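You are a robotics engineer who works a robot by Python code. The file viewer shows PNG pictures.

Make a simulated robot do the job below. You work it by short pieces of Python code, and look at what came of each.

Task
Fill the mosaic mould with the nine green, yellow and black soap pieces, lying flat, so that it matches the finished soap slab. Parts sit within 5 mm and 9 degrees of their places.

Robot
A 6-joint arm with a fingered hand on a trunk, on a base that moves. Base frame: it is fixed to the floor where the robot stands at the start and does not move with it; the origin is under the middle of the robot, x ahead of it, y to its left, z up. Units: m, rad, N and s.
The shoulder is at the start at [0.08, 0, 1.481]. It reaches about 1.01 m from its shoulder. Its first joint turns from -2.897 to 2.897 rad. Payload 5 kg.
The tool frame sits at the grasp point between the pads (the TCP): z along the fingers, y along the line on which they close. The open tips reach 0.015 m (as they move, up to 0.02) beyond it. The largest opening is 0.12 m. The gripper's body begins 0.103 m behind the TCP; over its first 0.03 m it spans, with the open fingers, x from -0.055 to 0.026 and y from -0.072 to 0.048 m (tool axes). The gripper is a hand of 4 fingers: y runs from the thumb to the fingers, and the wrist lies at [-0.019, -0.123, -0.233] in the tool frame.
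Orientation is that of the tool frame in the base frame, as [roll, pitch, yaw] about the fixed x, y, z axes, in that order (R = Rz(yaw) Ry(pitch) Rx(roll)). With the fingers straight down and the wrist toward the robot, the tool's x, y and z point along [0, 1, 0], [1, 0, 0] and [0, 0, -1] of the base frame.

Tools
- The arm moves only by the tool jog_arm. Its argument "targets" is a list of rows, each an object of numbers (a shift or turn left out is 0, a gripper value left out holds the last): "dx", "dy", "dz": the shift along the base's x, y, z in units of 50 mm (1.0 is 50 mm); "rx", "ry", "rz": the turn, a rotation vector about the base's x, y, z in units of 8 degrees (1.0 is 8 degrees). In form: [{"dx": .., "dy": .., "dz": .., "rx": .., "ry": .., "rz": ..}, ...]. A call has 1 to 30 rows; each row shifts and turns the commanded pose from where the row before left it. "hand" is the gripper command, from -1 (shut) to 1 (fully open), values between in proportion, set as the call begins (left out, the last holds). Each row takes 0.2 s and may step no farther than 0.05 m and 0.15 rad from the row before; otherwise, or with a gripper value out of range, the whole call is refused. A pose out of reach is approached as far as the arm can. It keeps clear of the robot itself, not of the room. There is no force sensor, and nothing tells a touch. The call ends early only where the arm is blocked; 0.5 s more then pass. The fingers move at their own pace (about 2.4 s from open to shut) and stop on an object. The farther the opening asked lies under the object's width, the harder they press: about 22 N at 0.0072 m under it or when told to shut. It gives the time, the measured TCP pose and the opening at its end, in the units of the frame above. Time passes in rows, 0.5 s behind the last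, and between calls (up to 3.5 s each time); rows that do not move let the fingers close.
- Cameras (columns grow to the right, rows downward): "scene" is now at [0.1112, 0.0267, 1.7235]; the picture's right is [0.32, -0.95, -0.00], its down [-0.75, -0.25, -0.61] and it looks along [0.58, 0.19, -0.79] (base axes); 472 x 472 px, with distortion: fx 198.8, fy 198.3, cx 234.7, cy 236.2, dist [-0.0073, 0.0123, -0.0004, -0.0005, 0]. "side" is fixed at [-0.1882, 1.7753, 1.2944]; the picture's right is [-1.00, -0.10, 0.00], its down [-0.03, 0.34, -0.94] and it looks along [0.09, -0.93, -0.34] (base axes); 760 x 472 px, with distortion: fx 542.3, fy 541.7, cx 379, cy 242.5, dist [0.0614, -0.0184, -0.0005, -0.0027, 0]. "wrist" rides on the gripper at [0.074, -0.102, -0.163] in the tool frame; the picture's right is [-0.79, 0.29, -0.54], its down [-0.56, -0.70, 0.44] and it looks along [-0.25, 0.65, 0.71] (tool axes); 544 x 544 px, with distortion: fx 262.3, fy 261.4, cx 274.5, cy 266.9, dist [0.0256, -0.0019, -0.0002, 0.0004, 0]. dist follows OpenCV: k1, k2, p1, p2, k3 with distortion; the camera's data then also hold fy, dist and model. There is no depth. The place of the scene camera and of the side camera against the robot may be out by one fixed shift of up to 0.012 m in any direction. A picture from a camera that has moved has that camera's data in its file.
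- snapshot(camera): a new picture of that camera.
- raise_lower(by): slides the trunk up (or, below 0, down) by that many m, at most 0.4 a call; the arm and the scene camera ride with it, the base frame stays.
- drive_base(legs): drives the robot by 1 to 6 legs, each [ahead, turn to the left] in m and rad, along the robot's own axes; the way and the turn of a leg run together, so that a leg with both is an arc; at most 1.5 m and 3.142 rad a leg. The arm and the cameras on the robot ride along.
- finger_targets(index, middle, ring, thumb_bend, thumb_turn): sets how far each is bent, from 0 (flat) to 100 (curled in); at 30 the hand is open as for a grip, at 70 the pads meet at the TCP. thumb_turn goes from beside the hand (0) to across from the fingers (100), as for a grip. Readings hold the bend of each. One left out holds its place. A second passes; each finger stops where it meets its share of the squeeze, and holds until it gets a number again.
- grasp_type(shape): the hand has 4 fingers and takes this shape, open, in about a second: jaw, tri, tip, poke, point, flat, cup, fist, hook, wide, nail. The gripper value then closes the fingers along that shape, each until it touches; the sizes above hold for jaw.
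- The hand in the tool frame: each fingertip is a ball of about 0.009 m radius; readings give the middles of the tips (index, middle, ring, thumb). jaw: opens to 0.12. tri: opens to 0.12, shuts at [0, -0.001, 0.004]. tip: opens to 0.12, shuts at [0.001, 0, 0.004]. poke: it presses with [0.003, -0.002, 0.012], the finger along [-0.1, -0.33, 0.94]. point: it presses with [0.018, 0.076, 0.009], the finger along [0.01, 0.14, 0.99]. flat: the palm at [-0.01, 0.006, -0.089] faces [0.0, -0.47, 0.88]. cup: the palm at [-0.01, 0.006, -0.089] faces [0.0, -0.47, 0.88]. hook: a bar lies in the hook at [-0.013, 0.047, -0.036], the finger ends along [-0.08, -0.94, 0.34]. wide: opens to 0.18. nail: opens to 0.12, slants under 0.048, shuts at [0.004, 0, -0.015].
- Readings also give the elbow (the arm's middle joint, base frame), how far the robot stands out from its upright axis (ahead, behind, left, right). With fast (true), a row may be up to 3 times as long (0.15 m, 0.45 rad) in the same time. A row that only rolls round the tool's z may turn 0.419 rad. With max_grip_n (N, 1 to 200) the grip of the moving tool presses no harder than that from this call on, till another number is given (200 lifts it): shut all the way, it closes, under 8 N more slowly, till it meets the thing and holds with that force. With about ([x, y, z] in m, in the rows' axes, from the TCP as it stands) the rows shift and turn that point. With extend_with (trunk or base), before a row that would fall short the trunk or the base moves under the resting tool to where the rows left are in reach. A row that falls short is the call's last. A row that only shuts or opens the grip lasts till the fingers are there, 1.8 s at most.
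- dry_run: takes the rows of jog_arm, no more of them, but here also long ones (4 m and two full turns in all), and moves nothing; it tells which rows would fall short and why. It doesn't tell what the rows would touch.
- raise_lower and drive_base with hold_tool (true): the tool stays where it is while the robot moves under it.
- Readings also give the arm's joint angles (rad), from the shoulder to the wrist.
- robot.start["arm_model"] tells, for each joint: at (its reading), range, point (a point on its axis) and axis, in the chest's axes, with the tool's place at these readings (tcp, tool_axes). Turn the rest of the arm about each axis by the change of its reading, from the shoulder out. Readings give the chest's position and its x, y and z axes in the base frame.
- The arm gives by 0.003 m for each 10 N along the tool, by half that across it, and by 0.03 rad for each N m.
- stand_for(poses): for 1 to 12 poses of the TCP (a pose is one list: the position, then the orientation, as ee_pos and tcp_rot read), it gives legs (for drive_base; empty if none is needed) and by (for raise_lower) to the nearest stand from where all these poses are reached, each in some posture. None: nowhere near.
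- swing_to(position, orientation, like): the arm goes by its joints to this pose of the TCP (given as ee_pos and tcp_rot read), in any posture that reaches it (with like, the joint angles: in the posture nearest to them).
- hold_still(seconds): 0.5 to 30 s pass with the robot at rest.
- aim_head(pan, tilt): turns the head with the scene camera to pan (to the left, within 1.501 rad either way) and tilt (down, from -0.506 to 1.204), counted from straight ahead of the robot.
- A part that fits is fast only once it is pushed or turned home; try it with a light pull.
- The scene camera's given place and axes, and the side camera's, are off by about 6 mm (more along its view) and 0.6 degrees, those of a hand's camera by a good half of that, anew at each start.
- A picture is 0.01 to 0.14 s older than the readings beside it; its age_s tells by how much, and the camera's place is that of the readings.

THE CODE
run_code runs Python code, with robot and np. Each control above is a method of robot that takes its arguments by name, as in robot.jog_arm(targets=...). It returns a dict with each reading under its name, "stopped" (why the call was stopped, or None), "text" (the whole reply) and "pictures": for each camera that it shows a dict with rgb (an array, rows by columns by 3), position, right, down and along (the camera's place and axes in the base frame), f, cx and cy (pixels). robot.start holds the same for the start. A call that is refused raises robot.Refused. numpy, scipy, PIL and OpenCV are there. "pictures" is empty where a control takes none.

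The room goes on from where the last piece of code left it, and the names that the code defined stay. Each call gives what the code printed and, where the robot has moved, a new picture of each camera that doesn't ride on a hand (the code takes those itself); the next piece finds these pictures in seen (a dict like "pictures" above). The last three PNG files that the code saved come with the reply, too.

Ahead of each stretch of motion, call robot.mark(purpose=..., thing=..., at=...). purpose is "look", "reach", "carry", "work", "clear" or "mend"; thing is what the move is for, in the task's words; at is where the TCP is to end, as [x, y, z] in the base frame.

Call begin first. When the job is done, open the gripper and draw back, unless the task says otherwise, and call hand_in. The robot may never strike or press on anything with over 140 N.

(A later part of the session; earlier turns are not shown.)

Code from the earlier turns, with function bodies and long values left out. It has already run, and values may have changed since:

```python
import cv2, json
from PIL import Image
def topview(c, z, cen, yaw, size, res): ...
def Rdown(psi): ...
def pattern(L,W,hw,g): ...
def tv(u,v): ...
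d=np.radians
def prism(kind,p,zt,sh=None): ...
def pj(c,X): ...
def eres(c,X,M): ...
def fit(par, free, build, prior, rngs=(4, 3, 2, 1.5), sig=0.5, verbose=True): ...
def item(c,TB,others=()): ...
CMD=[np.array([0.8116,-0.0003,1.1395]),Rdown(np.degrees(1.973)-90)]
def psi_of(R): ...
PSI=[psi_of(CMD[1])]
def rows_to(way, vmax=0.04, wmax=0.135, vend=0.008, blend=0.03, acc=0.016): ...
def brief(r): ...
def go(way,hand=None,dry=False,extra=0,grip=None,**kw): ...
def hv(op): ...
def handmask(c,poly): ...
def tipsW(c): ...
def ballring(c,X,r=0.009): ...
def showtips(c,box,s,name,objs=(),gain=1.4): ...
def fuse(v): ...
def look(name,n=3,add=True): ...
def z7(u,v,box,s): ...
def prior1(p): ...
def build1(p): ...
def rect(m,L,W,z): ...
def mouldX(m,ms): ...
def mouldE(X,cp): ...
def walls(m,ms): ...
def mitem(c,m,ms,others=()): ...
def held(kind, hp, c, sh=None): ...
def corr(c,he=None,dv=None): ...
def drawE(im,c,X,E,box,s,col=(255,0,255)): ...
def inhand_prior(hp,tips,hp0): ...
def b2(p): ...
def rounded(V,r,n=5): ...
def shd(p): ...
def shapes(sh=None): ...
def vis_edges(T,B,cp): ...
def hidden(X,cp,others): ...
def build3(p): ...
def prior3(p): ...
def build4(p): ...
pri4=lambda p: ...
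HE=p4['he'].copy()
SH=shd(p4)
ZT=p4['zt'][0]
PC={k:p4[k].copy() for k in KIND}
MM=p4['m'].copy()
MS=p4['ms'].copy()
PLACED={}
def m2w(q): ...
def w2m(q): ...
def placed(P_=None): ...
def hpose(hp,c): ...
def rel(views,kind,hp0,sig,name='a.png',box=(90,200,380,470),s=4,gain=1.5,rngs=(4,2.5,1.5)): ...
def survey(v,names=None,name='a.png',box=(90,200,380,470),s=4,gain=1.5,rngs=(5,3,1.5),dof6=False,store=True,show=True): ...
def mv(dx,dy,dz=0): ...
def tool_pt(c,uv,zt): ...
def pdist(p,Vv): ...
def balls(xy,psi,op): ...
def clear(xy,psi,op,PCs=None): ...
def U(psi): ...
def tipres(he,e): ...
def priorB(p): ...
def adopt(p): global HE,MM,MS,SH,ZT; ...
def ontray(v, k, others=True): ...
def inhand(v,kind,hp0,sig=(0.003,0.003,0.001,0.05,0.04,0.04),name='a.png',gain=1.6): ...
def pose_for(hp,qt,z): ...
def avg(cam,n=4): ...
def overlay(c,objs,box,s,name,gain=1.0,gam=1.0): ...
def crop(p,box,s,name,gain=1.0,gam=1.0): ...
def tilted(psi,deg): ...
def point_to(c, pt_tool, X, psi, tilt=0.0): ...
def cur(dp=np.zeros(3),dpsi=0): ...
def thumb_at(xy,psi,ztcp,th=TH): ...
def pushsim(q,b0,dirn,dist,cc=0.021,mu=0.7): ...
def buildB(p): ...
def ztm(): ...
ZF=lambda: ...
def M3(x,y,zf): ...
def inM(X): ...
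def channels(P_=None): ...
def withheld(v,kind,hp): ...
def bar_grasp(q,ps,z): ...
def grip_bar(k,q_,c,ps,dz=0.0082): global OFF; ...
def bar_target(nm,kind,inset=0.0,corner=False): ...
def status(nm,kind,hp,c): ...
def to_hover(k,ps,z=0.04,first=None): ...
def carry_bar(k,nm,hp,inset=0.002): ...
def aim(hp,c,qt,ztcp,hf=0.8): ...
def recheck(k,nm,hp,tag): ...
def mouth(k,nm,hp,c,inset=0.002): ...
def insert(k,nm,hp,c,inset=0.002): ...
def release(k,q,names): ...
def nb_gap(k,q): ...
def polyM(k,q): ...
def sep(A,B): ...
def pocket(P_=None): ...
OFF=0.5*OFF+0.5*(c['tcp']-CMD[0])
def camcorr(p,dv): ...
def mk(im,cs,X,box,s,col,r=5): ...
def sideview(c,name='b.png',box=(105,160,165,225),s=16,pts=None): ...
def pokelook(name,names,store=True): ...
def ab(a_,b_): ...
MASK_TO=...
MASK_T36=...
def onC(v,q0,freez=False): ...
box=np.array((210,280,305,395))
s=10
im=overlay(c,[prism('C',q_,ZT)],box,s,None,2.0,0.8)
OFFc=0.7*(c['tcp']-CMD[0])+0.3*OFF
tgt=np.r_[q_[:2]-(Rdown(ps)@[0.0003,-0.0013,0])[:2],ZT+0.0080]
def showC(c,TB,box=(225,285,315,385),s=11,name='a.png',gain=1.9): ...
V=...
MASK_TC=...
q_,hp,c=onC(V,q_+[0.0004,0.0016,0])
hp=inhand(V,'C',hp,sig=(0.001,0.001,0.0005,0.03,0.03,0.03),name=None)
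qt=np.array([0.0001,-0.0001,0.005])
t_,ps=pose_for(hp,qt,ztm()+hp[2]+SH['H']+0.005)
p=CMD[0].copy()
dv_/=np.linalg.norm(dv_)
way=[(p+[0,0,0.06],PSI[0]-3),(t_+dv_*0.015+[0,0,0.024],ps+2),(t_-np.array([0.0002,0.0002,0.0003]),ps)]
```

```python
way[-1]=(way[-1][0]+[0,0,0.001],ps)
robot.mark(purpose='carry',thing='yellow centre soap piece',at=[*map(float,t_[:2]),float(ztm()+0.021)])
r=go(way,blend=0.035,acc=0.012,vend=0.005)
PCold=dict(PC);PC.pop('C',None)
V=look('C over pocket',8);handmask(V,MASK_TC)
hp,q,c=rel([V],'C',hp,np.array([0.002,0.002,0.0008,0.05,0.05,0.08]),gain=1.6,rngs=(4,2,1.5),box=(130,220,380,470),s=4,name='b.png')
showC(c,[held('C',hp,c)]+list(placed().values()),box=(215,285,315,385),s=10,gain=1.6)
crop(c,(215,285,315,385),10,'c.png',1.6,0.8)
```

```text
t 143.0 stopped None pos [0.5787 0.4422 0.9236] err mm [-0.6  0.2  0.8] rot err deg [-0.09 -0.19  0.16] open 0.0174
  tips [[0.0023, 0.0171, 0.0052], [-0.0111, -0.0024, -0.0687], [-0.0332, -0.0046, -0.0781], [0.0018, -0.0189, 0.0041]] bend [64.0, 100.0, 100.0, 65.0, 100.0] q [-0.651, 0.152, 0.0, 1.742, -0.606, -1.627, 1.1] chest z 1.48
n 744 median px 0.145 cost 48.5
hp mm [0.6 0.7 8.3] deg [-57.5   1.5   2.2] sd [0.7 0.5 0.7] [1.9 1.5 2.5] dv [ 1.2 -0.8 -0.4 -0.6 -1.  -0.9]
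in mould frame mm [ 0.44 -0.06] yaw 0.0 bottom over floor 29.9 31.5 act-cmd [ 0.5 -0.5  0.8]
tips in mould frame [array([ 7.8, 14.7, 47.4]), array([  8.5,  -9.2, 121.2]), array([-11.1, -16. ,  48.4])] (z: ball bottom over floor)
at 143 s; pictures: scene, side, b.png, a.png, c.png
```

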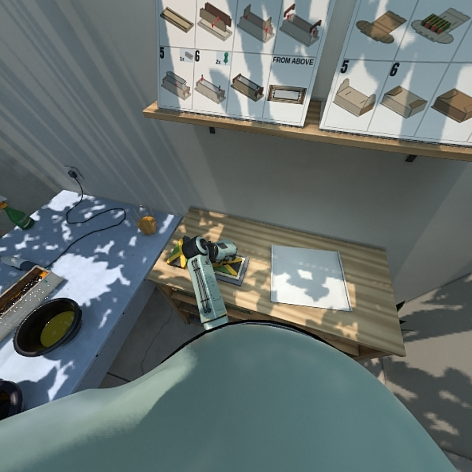

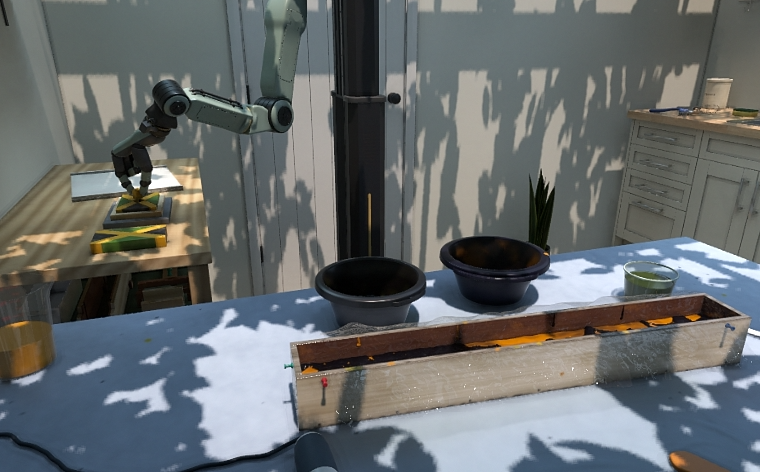

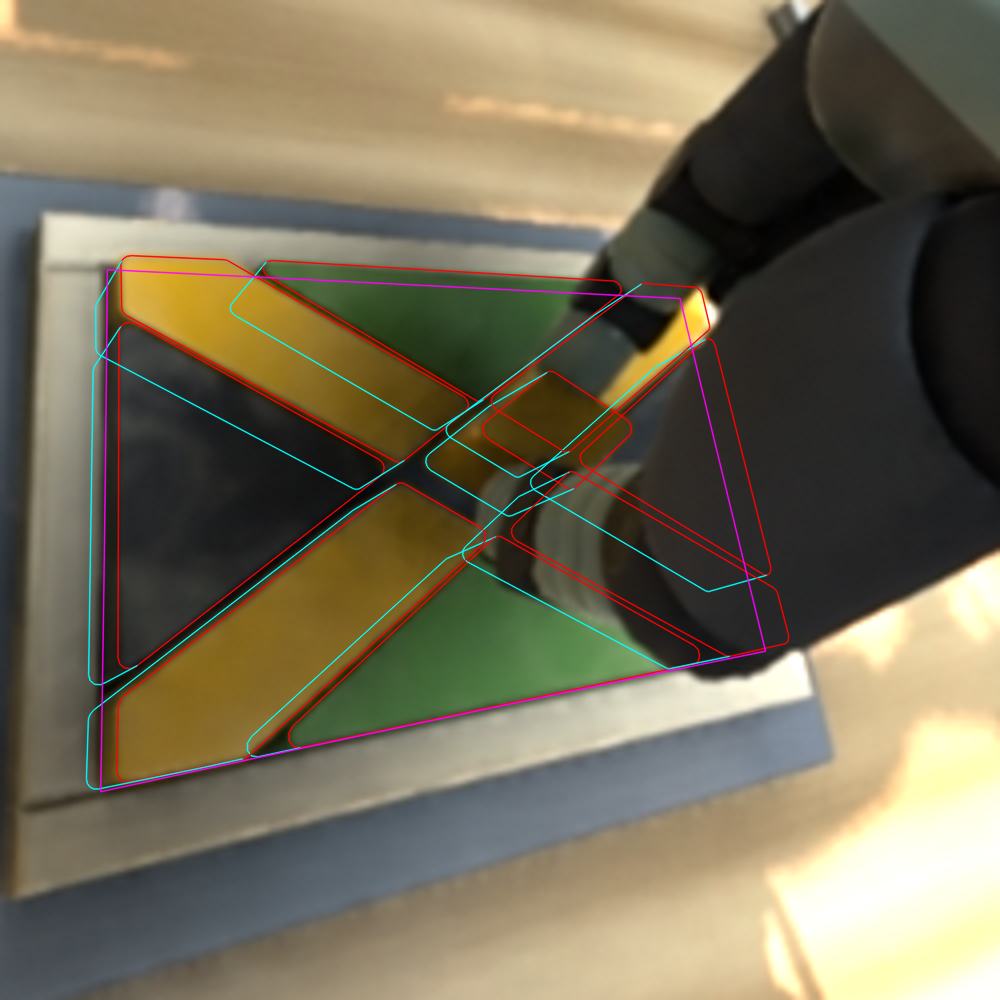

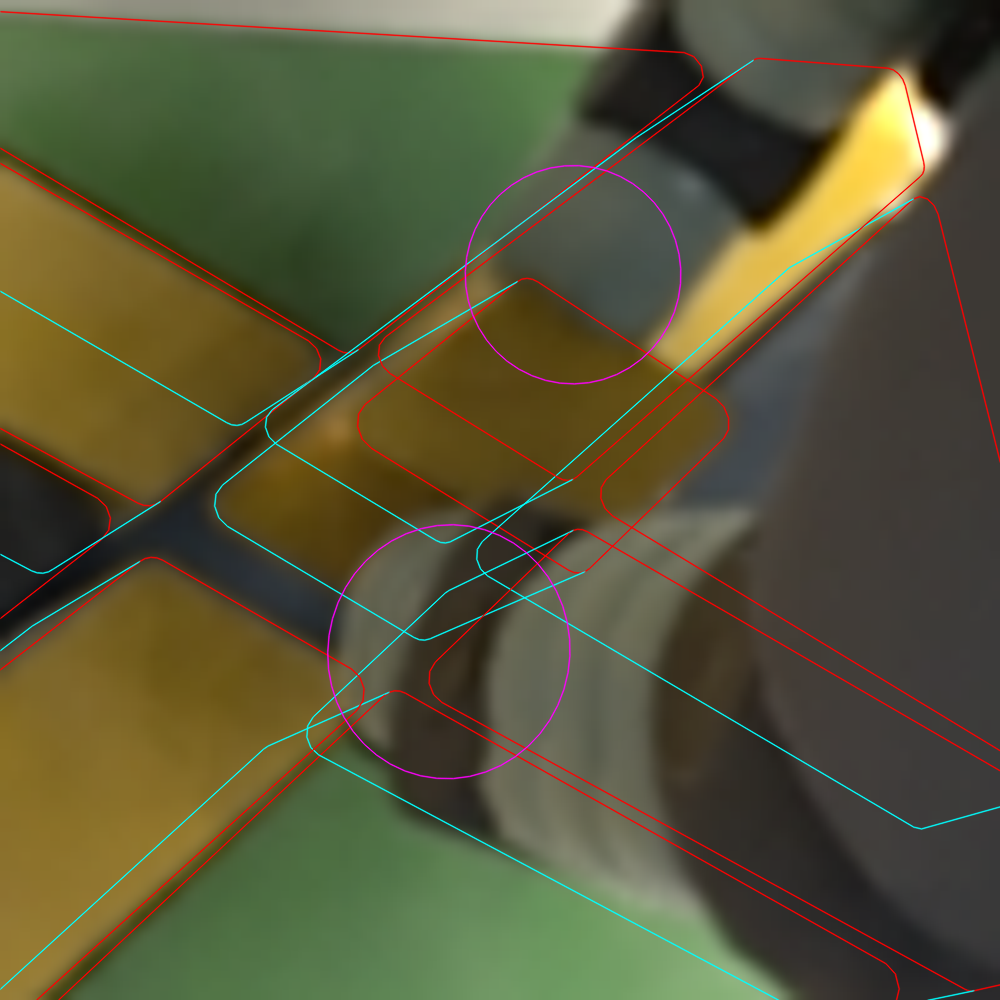

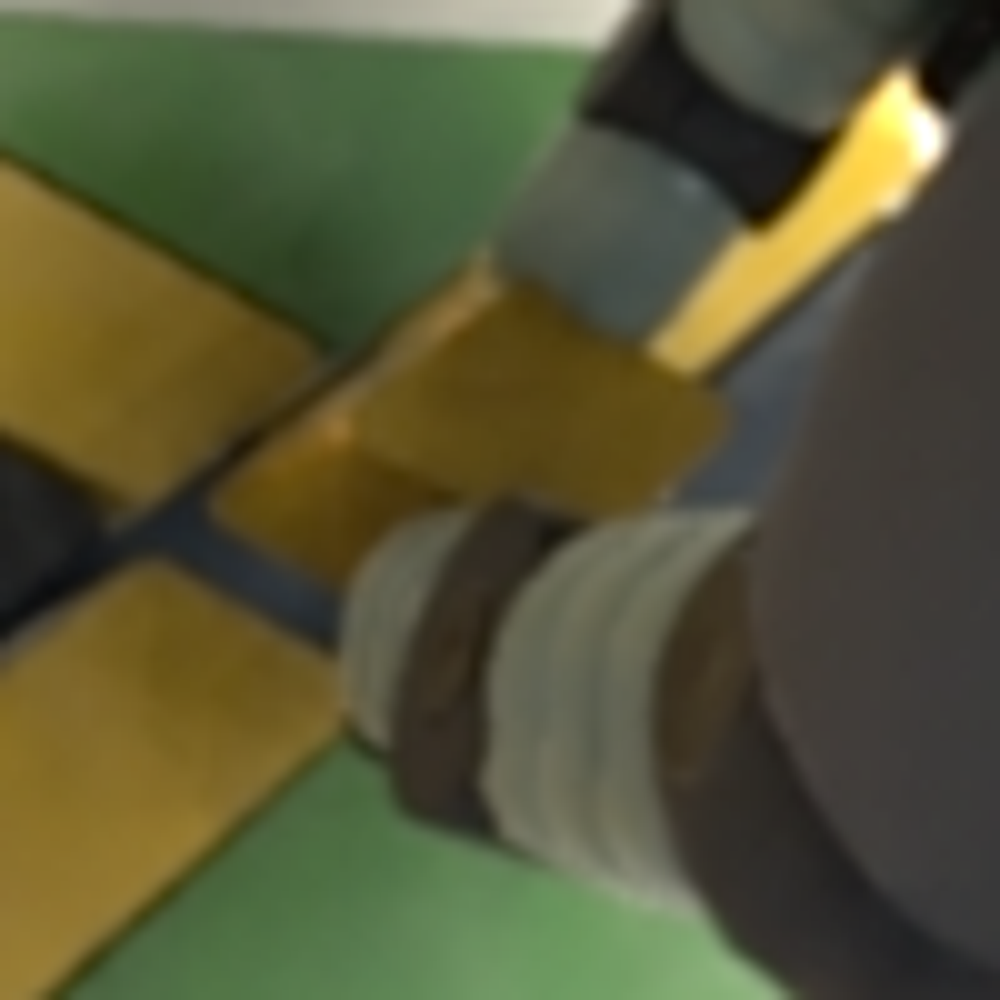

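```python
tg=aim(hp,c,qt,ztm()+0.0213,0.9);print((tg[0]-CMD[0])*1000,tg[1]-PSI[0])
r=go([tg],vend=0.002,acc=0.003,vmax=0.006,wmax=0.03)
V=look('C in',8);handmask(V,MASK_TC)
hp,q,c=rel([V],'C',hp,np.array([0.0015,0.0015,0.0008,0.04,0.04,0.05]),gain=1.6,rngs=(3,2,1.5),box=(130,220,380,470),s=4,name='b.png')
showC(c,[held('C',hp,c)]+list(placed().values()),box=(215,285,315,385),s=10,gain=2.0)
crop(c,(215,285,315,385),10,'c.png',2.0,0.8)
```

```text
[  0.1464  -0.5256 -15.9154] 0.28246115401677585
t 144.3 stopped None pos [0.5788 0.4418 0.9072] err mm [-0.7  0.3  0.3] rot err deg [-0.09 -0.19 -0.  ] open 0.0173
  tips [[0.0023, 0.0171, 0.0052], [-0.0111, -0.0024, -0.0687], [-0.0332, -0.0046, -0.0781], [0.0018, -0.0189, 0.0041]] bend [64.0, 100.0, 100.0, 65.0, 100.0] q [-0.651, 0.145, 0.0, 1.707, -0.602, -1.59, 1.124] chest z 1.48
n 750 median px 0.128 cost 40.9
hp mm [0.9 0.7 8.3] deg [-57.2   1.3   1.2] sd [0.6 0.5 0.7] [1.7 1.7 1.9] dv [ 0.3  0.1  0.6 -0.7 -1.2 -0.5]
in mould frame mm [-0.13 -0.47] yaw 0.43 bottom over floor 15.0 16.0 act-cmd [-0.3  0.1  1.5]
tips in mould frame [array([ 7.4, 14.1, 32.2]), array([  8.1,  -9.7, 106. ]), array([-11.4, -16.5,  33.2])] (z: ball bottom over floor)
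at 144 s; pictures: scene, side, b.png, a.png, c.png
```

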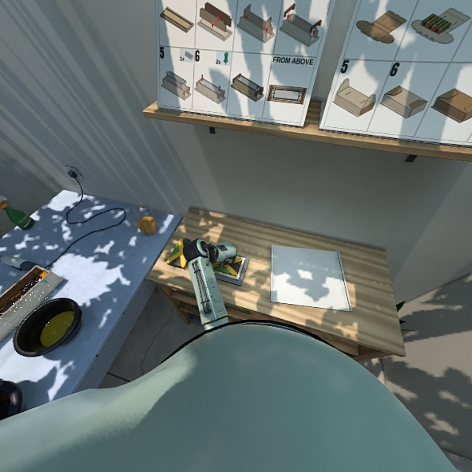

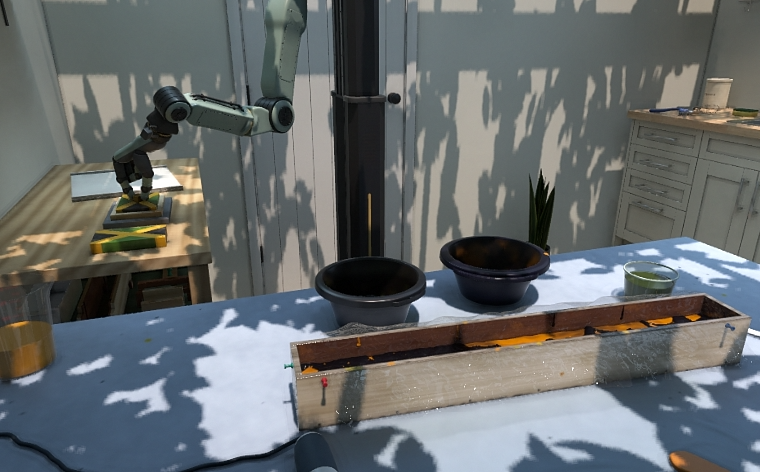

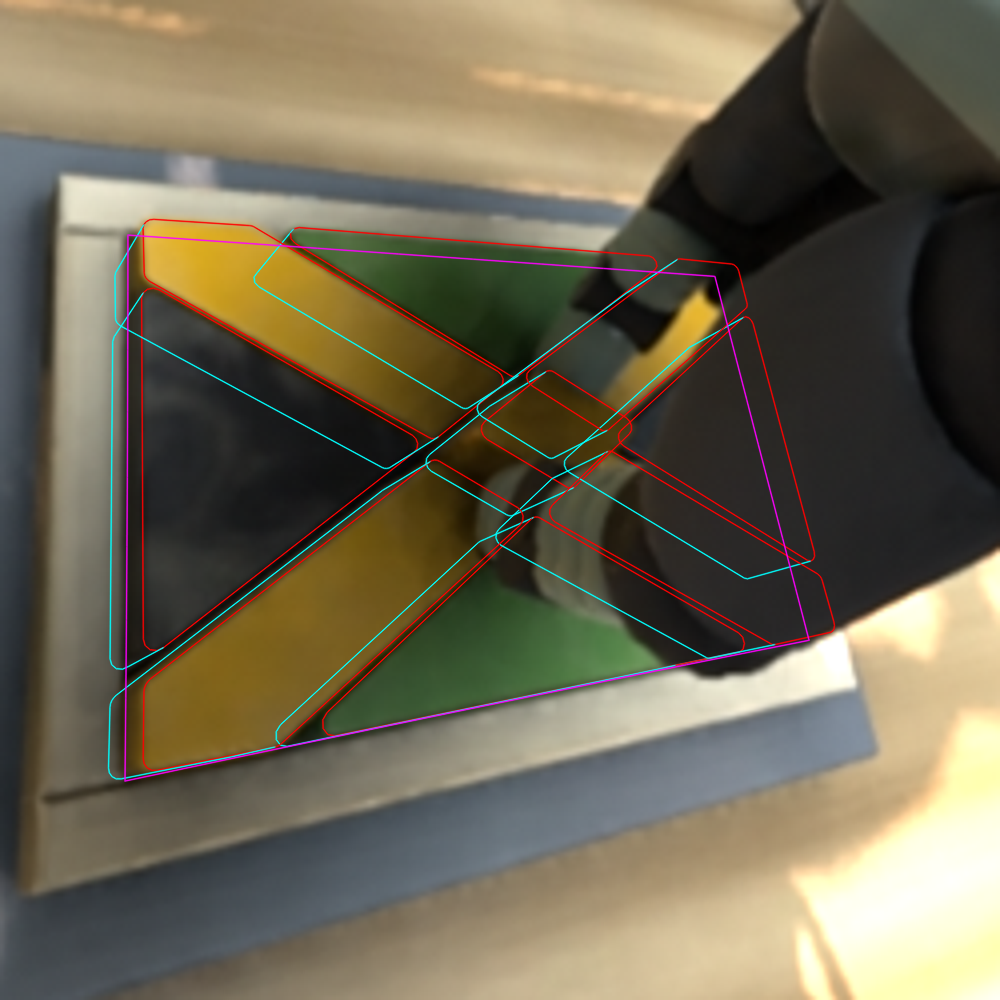

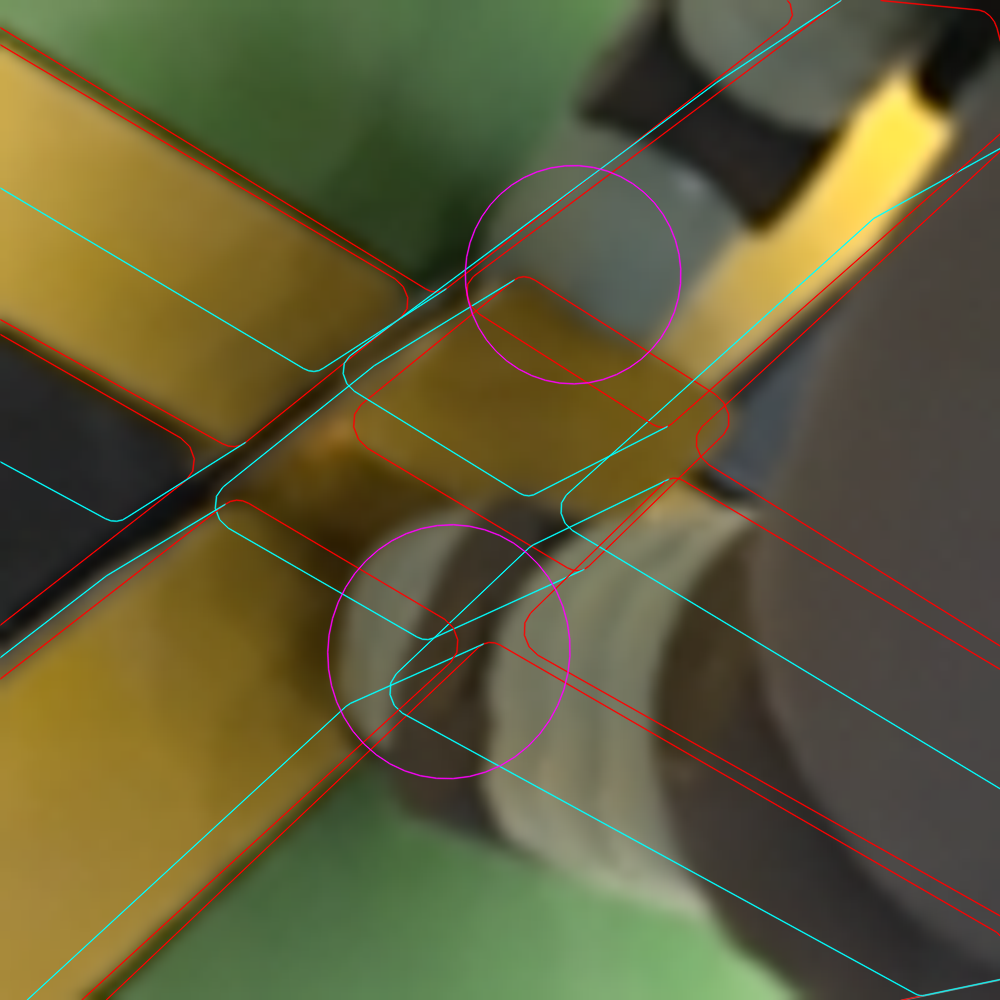

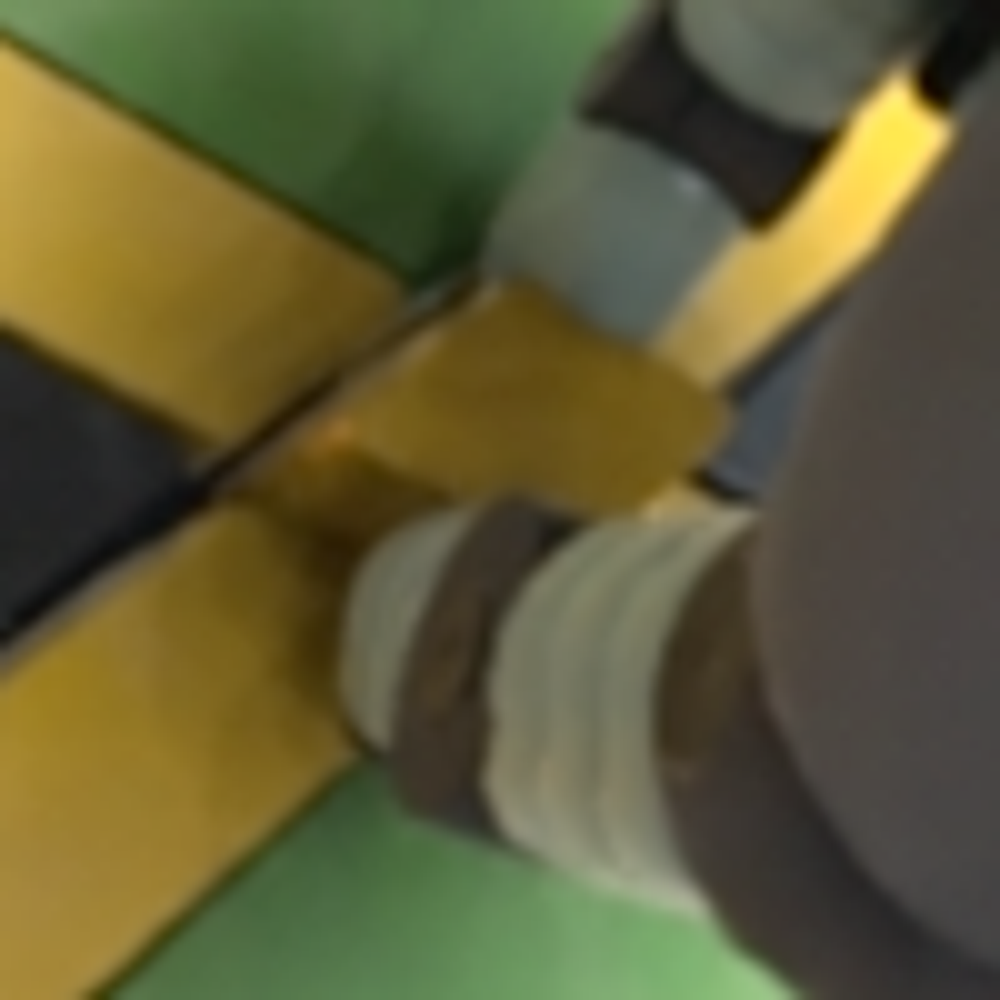

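```python
r=go([cur(mv(0.2,0.3,-2.0))],vend=0.002,acc=0.002)
robot.mark(purpose='clear',thing='yellow centre soap piece',at=[*map(float,CMD[0])])
r=go([cur()],hand=hv(0.036))
V=look('C released',10);handmask(V,MASK_T36)
PLACED['C']=np.array([0.0,-0.0002,0.005])
c=survey(V,['C'],dof6=True,gain=2.0,rngs=(4,2.5,1.5),box=(205,285,305,385),s=10,name='a.png')
crop(c,(205,285,305,385),10,'c.png',2.0,0.8)
crop(c,(130,220,380,470),4,'b.png',1.8,0.8)
```

```text
t 144.7 stopped None pos [0.5787 0.4418 0.9071] err mm [-1.1  0.3  2.2] rot err deg [-0.07 -0.08 -0.  ] open 0.0173
  tips [[0.0023, 0.0171, 0.0052], [-0.0111, -0.0024, -0.0687], [-0.0332, -0.0046, -0.0781], [0.0018, -0.0189, 0.0041]] bend [64.0, 100.0, 100.0, 65.0, 100.0] q [-0.651, 0.145, 0.0, 1.705, -0.602, -1.588, 1.124] chest z 1.48
t 146.4 stopped None pos [0.5785 0.4421 0.9068] err mm [-1.3  0.6  1.9] rot err deg [ 0.04 -0.1  -0.  ] open 0.0455
  tips [[0.0009, 0.0333, 0.0047], [-0.0112, -0.004, -0.0572], [-0.0328, -0.0076, -0.0661], [-0.0002, -0.0298, 0.0028]] bend [53.0, 94.0, 95.0, 57.0, 100.0] q [-0.651, 0.145, 0.0, 1.705, -0.6, -1.588, 1.124] chest z 1.4811
n 760 median px 0.143 cost 42.4
C [-0.37 -0.58] 0.88 ('dz', np.float64(0.0), 'tilt', array([-1. ,  1.8])) sd [2.34 0.98] 1.5
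at 147 s; pictures: scene, side, a.png, c.png, b.png
```

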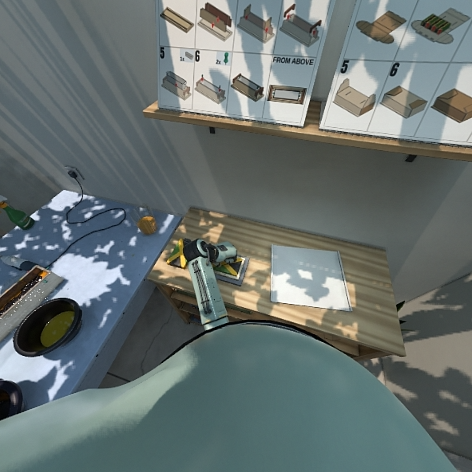

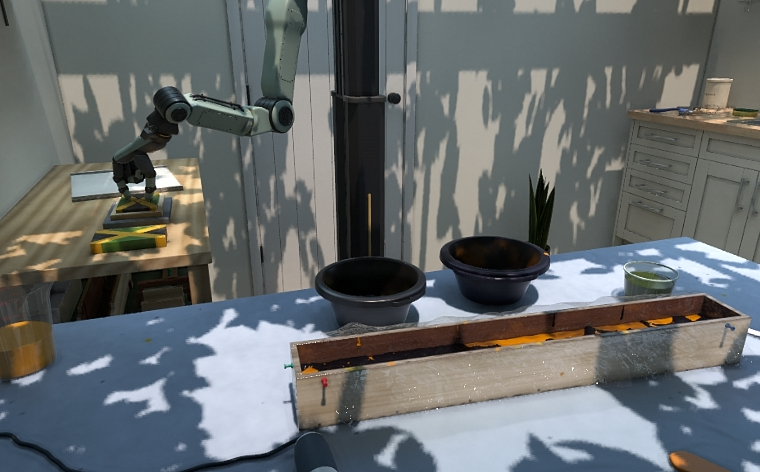

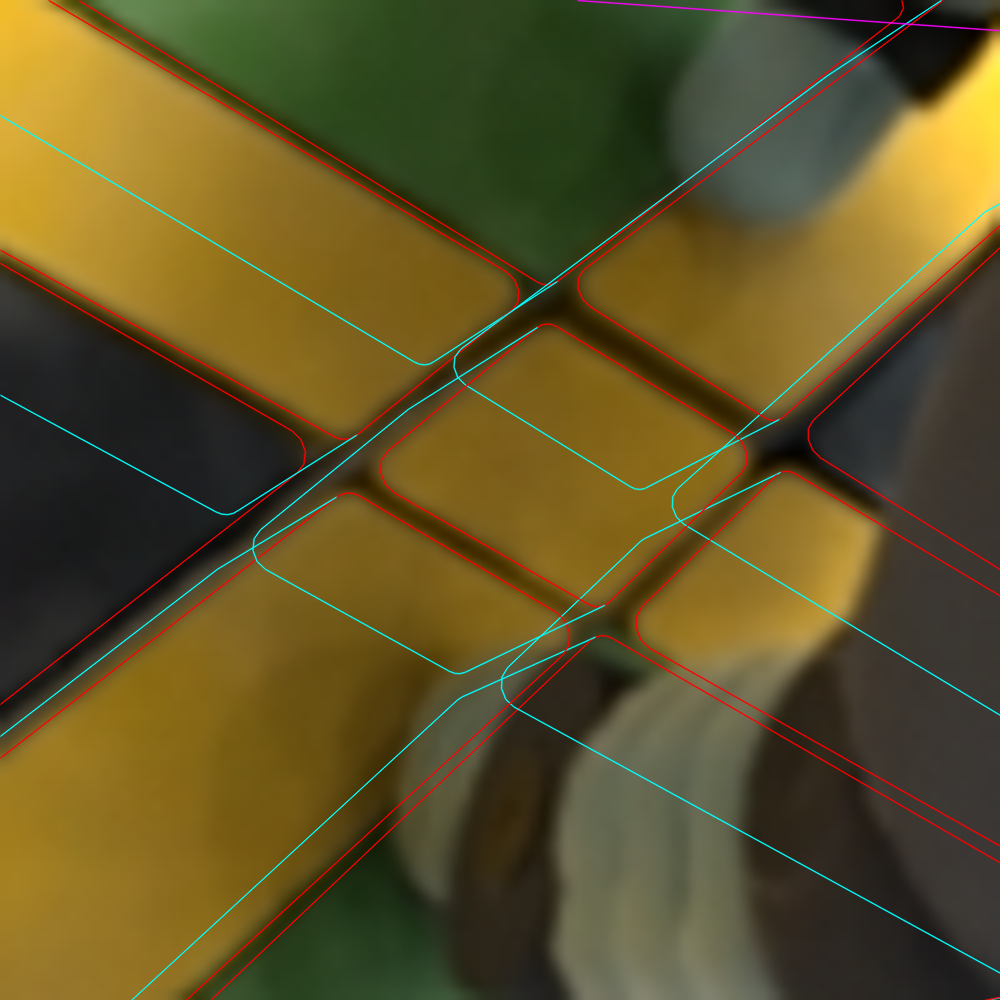

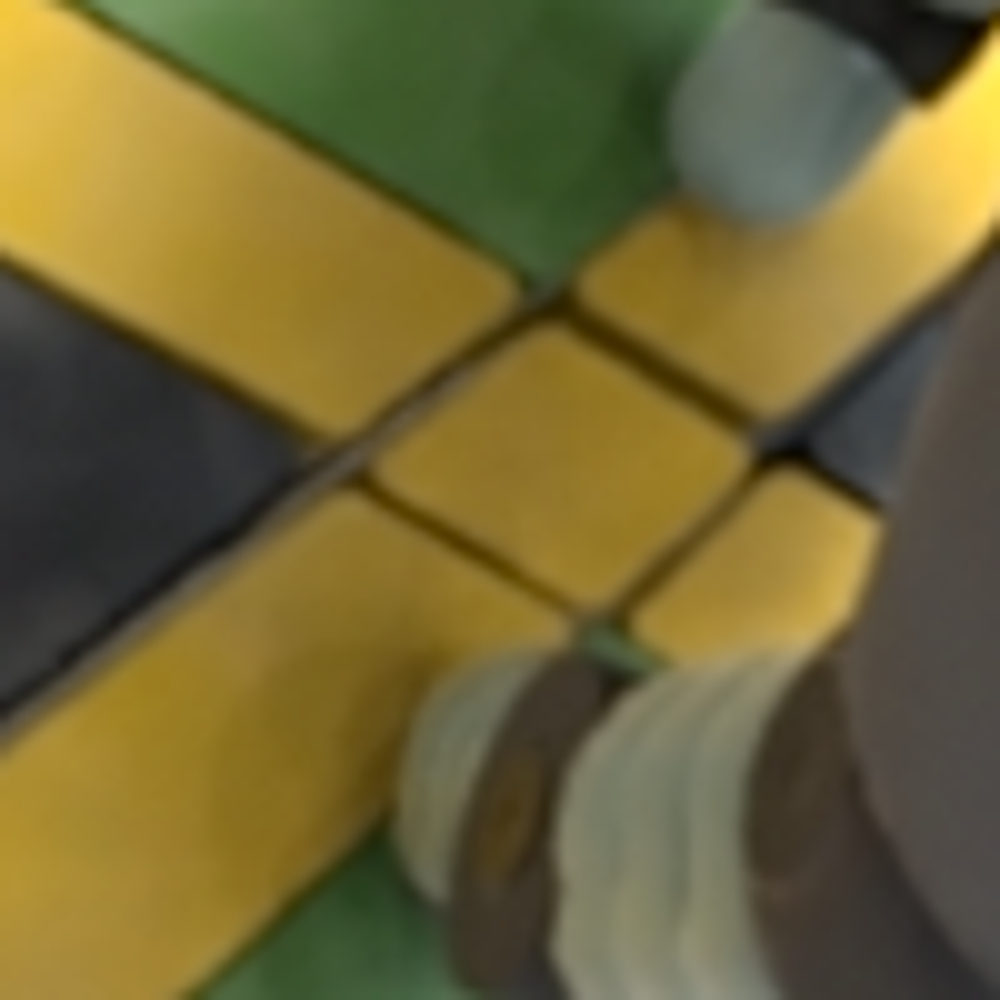

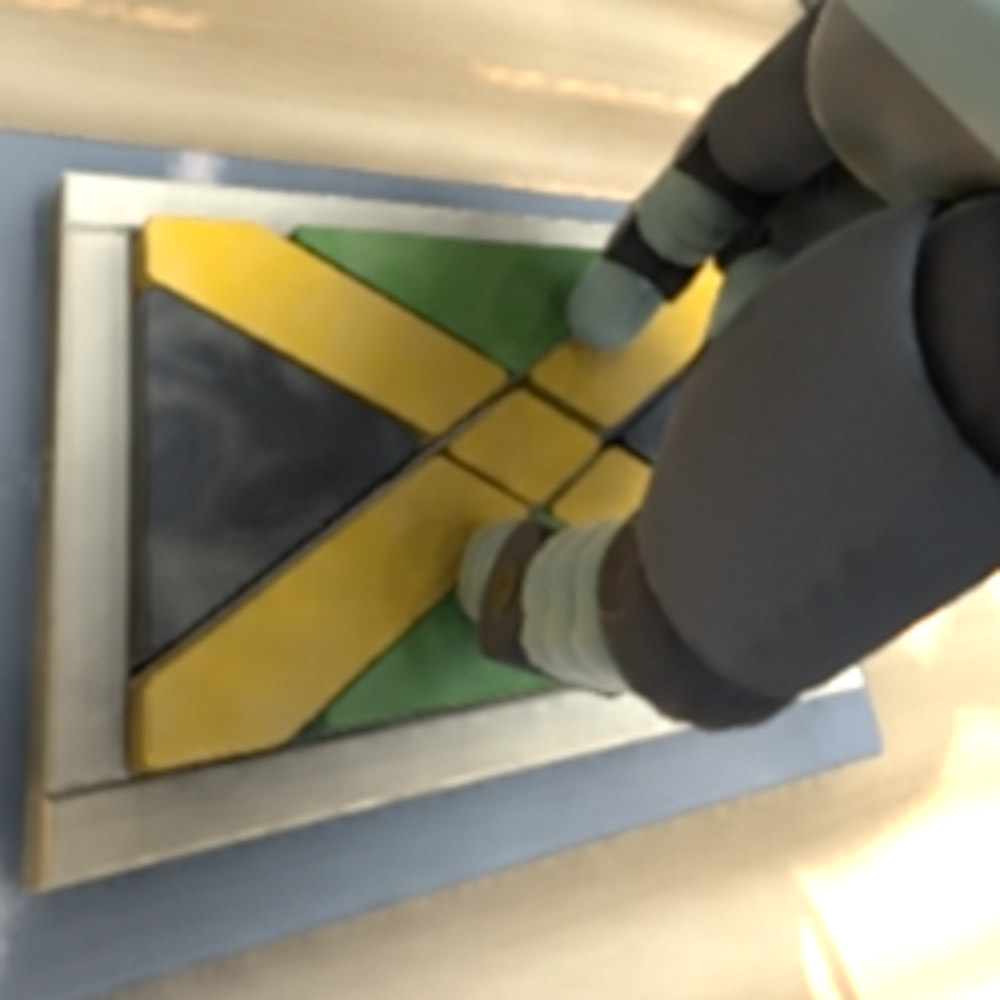

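```python
p=CMD[0].copy();e1=p+mv(55,10,65);e2=p+mv(120,-40,150)
robot.mark(purpose='clear',thing='mosaic mould',at=[*map(float,e2)])
r=go([(p+[0,0,0.04],PSI[0]),(e1,PSI[0]+10)],acc=0.008,vend=0.014,blend=0.025)
V=look('final 1',12);handmask(V,MASK_T36)
crop(V,(0,0,544,544),2,'b.png',1.6,0.8)
Vf1=V
c=survey(V,None,gain=1.8,rngs=(2,1.5,1.2),box=(60,200,320,460),s=4,store=False,name='a.png')
```

```text
t 148.3 stopped None pos [0.6093 0.3935 0.9701] err mm [-1.3 -1.3  0.2] rot err deg [ 0.11  0.04 -0.26] open 0.0374
  tips [[0.0002, 0.0271, 0.005], [-0.0112, -0.0043, -0.0567], [-0.0328, -0.0076, -0.0661], [-0.0004, -0.0288, 0.0048]] bend [57.0, 93.0, 95.0, 58.0, 100.0] q [-0.49, 0.096, 0.0, 1.962, -0.482, -1.607, 0.756] chest z 1.4811
n 938 median px 0.13 cost 50.2
GB [ 1.   35.67] -90.05  sd [0.47 0.16] 0.3
KB [-58.16   1.19] 0.34  sd [0.12 0.19] 0.32
GA [ -1.34 -32.85] 87.9  sd [0.7  0.59] 0.84
KA [56.52  1.27] 180.1  sd [0.26 0.18] 0.5
Y4 [ 40.87 -25.26] -30.93  sd [0.33 0.19] 0.46
Y1 [-40.41  25.38] 149.44  sd [0.33 0.21] 0.36
Y3 [-41.02 -25.08] -148.59  sd [0.24 0.17] 0.34
Y2 [40.49 25.73] 30.7  sd [0.75 0.33] 1.04
C [-0.38 -0.54] -0.28  sd [0.34 0.22] 1.38
at 148 s; pictures: scene, side, b.png, a.png
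```

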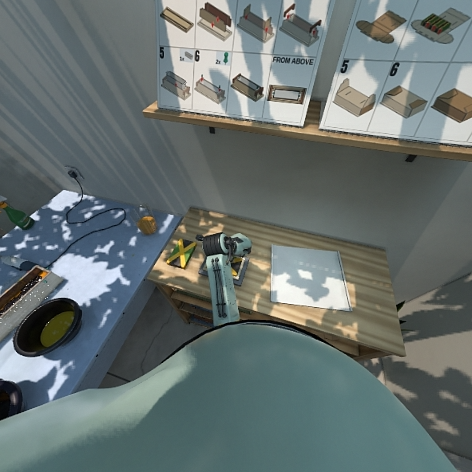

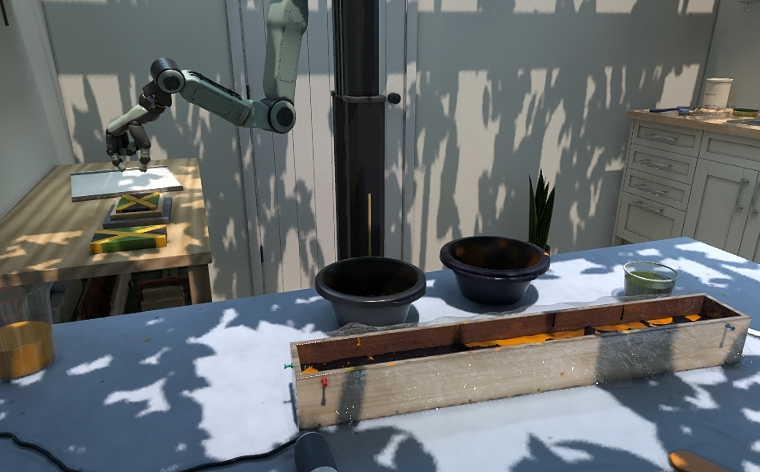

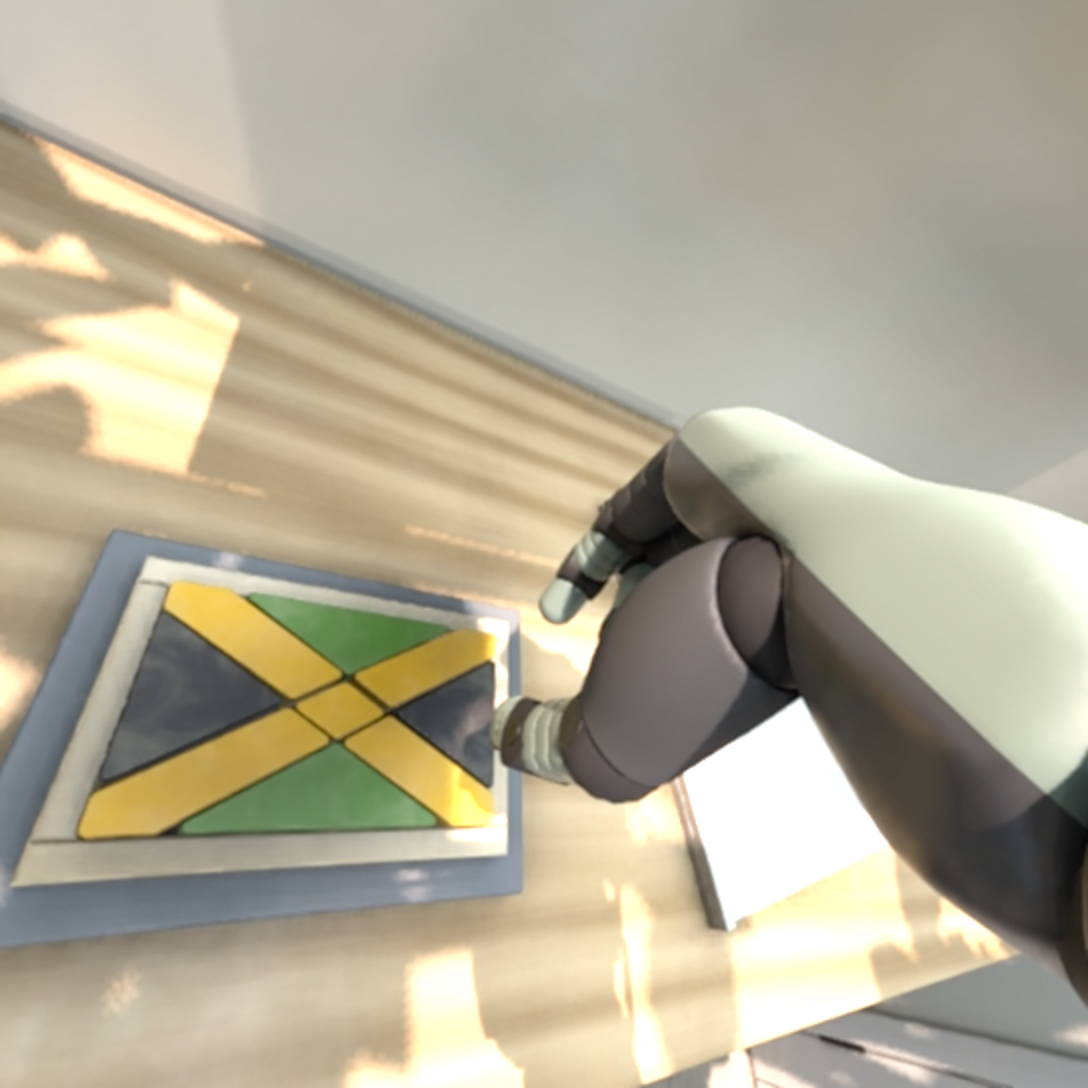

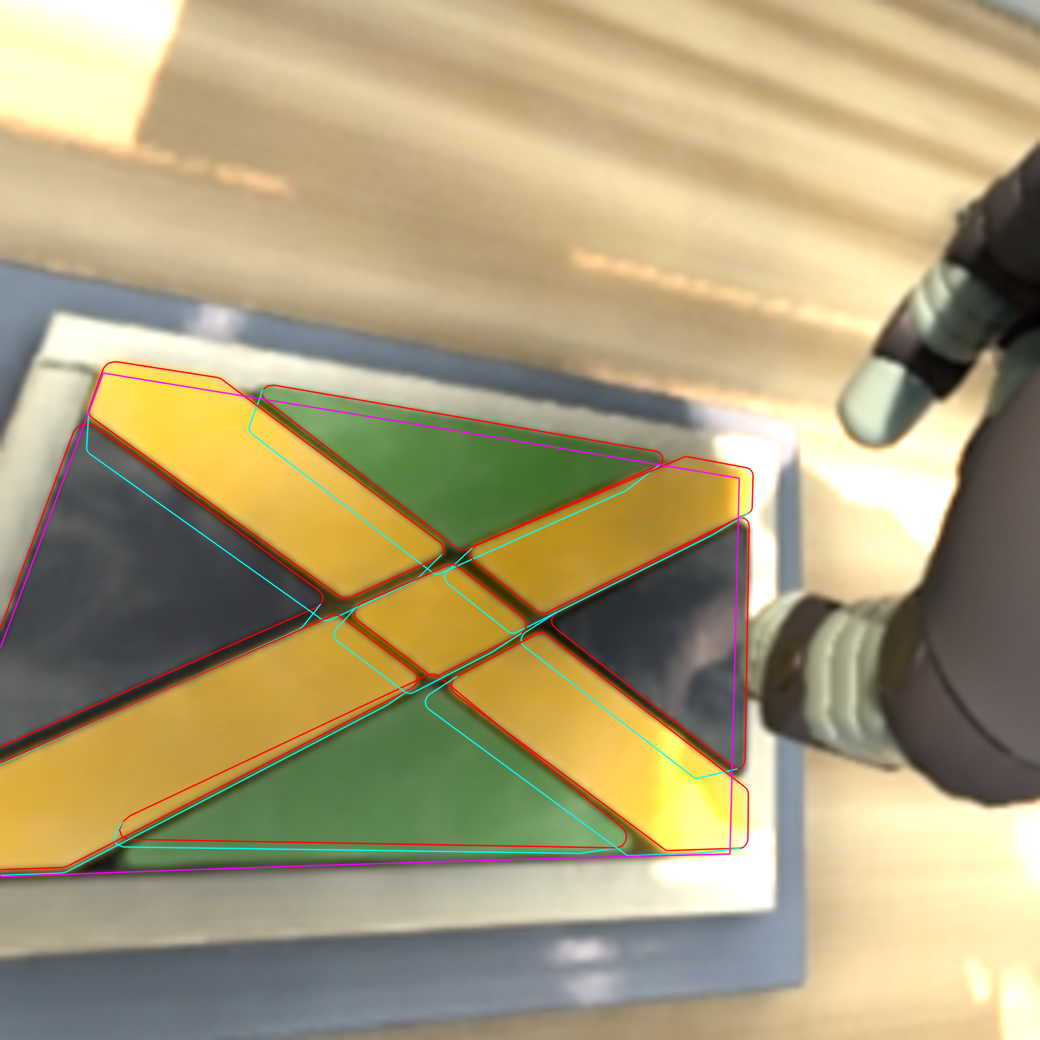

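```python
r=go([(e2,PSI[0]+25)],acc=0.012,vend=0.008,hand=1.0,grip=200,extra=1)
V=look('final 2',12);handmask(V,MASK_TO);Vf2=V
crop(V,(0,0,544,544),2,'b.png',1.5,0.8)
c1=corr(Vf1,HE,Vf1['dv'])
res=0.0002;im=topview(c1,ztm(),MM[:2],MM[2]+np.pi/2,(0.19,0.13),res)
im=np.clip(255*(np.clip(im*1.7,0,255)/255)**0.8,0,255).astype(np.uint8).copy()
print({k:[kk for kk in v] for k,v in shapes().items()})
H_,W_=im.shape[:2]
def toim(P): return np.c_[W_/2+P[:,0]/res,H_/2-P[:,1]/res]
for k,q in PLACED.items():cv2.polylines(im,[(toim(polyM(k,q))*16).astype(np.int32)],True,(255,0,0),1,cv2.LINE_AA,4)
Image.fromarray(im).save('a.png')
Sd=avg('side',16);crop(Sd,(85,175,185,260),11,'c.png',1.4,0.8)
```

```text
t 150.4 stopped None pos [0.5883 0.3158 1.0564] err mm [-1.7  0.4  1.5] rot err deg [-0.06  0.13  0.  ] open 0.1076
  tips [[0.0005, 0.068, 0.0033], [-0.0112, -0.0043, -0.0567], [-0.0328, -0.0076, -0.0661], [0.0002, -0.0701, 0.0024]] bend [31.0, 93.0, 95.0, 34.0, 97.0] q [-0.225, 0.005, 0.0, 2.36, -0.108, -1.73, 0.126] chest z 1.4811
{'A': ['V', 'c', 'a', 'V0'], 'B': ['V', 'c', 'a', 'V0'], 'G': ['V', 'c', 'a', 'V0'], 'K': ['V', 'c', 'a', 'V0'], 'C': ['V', 'c', 'a', 'V0']}
at 155 s; pictures: scene, side, b.png, a.png, c.png
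```

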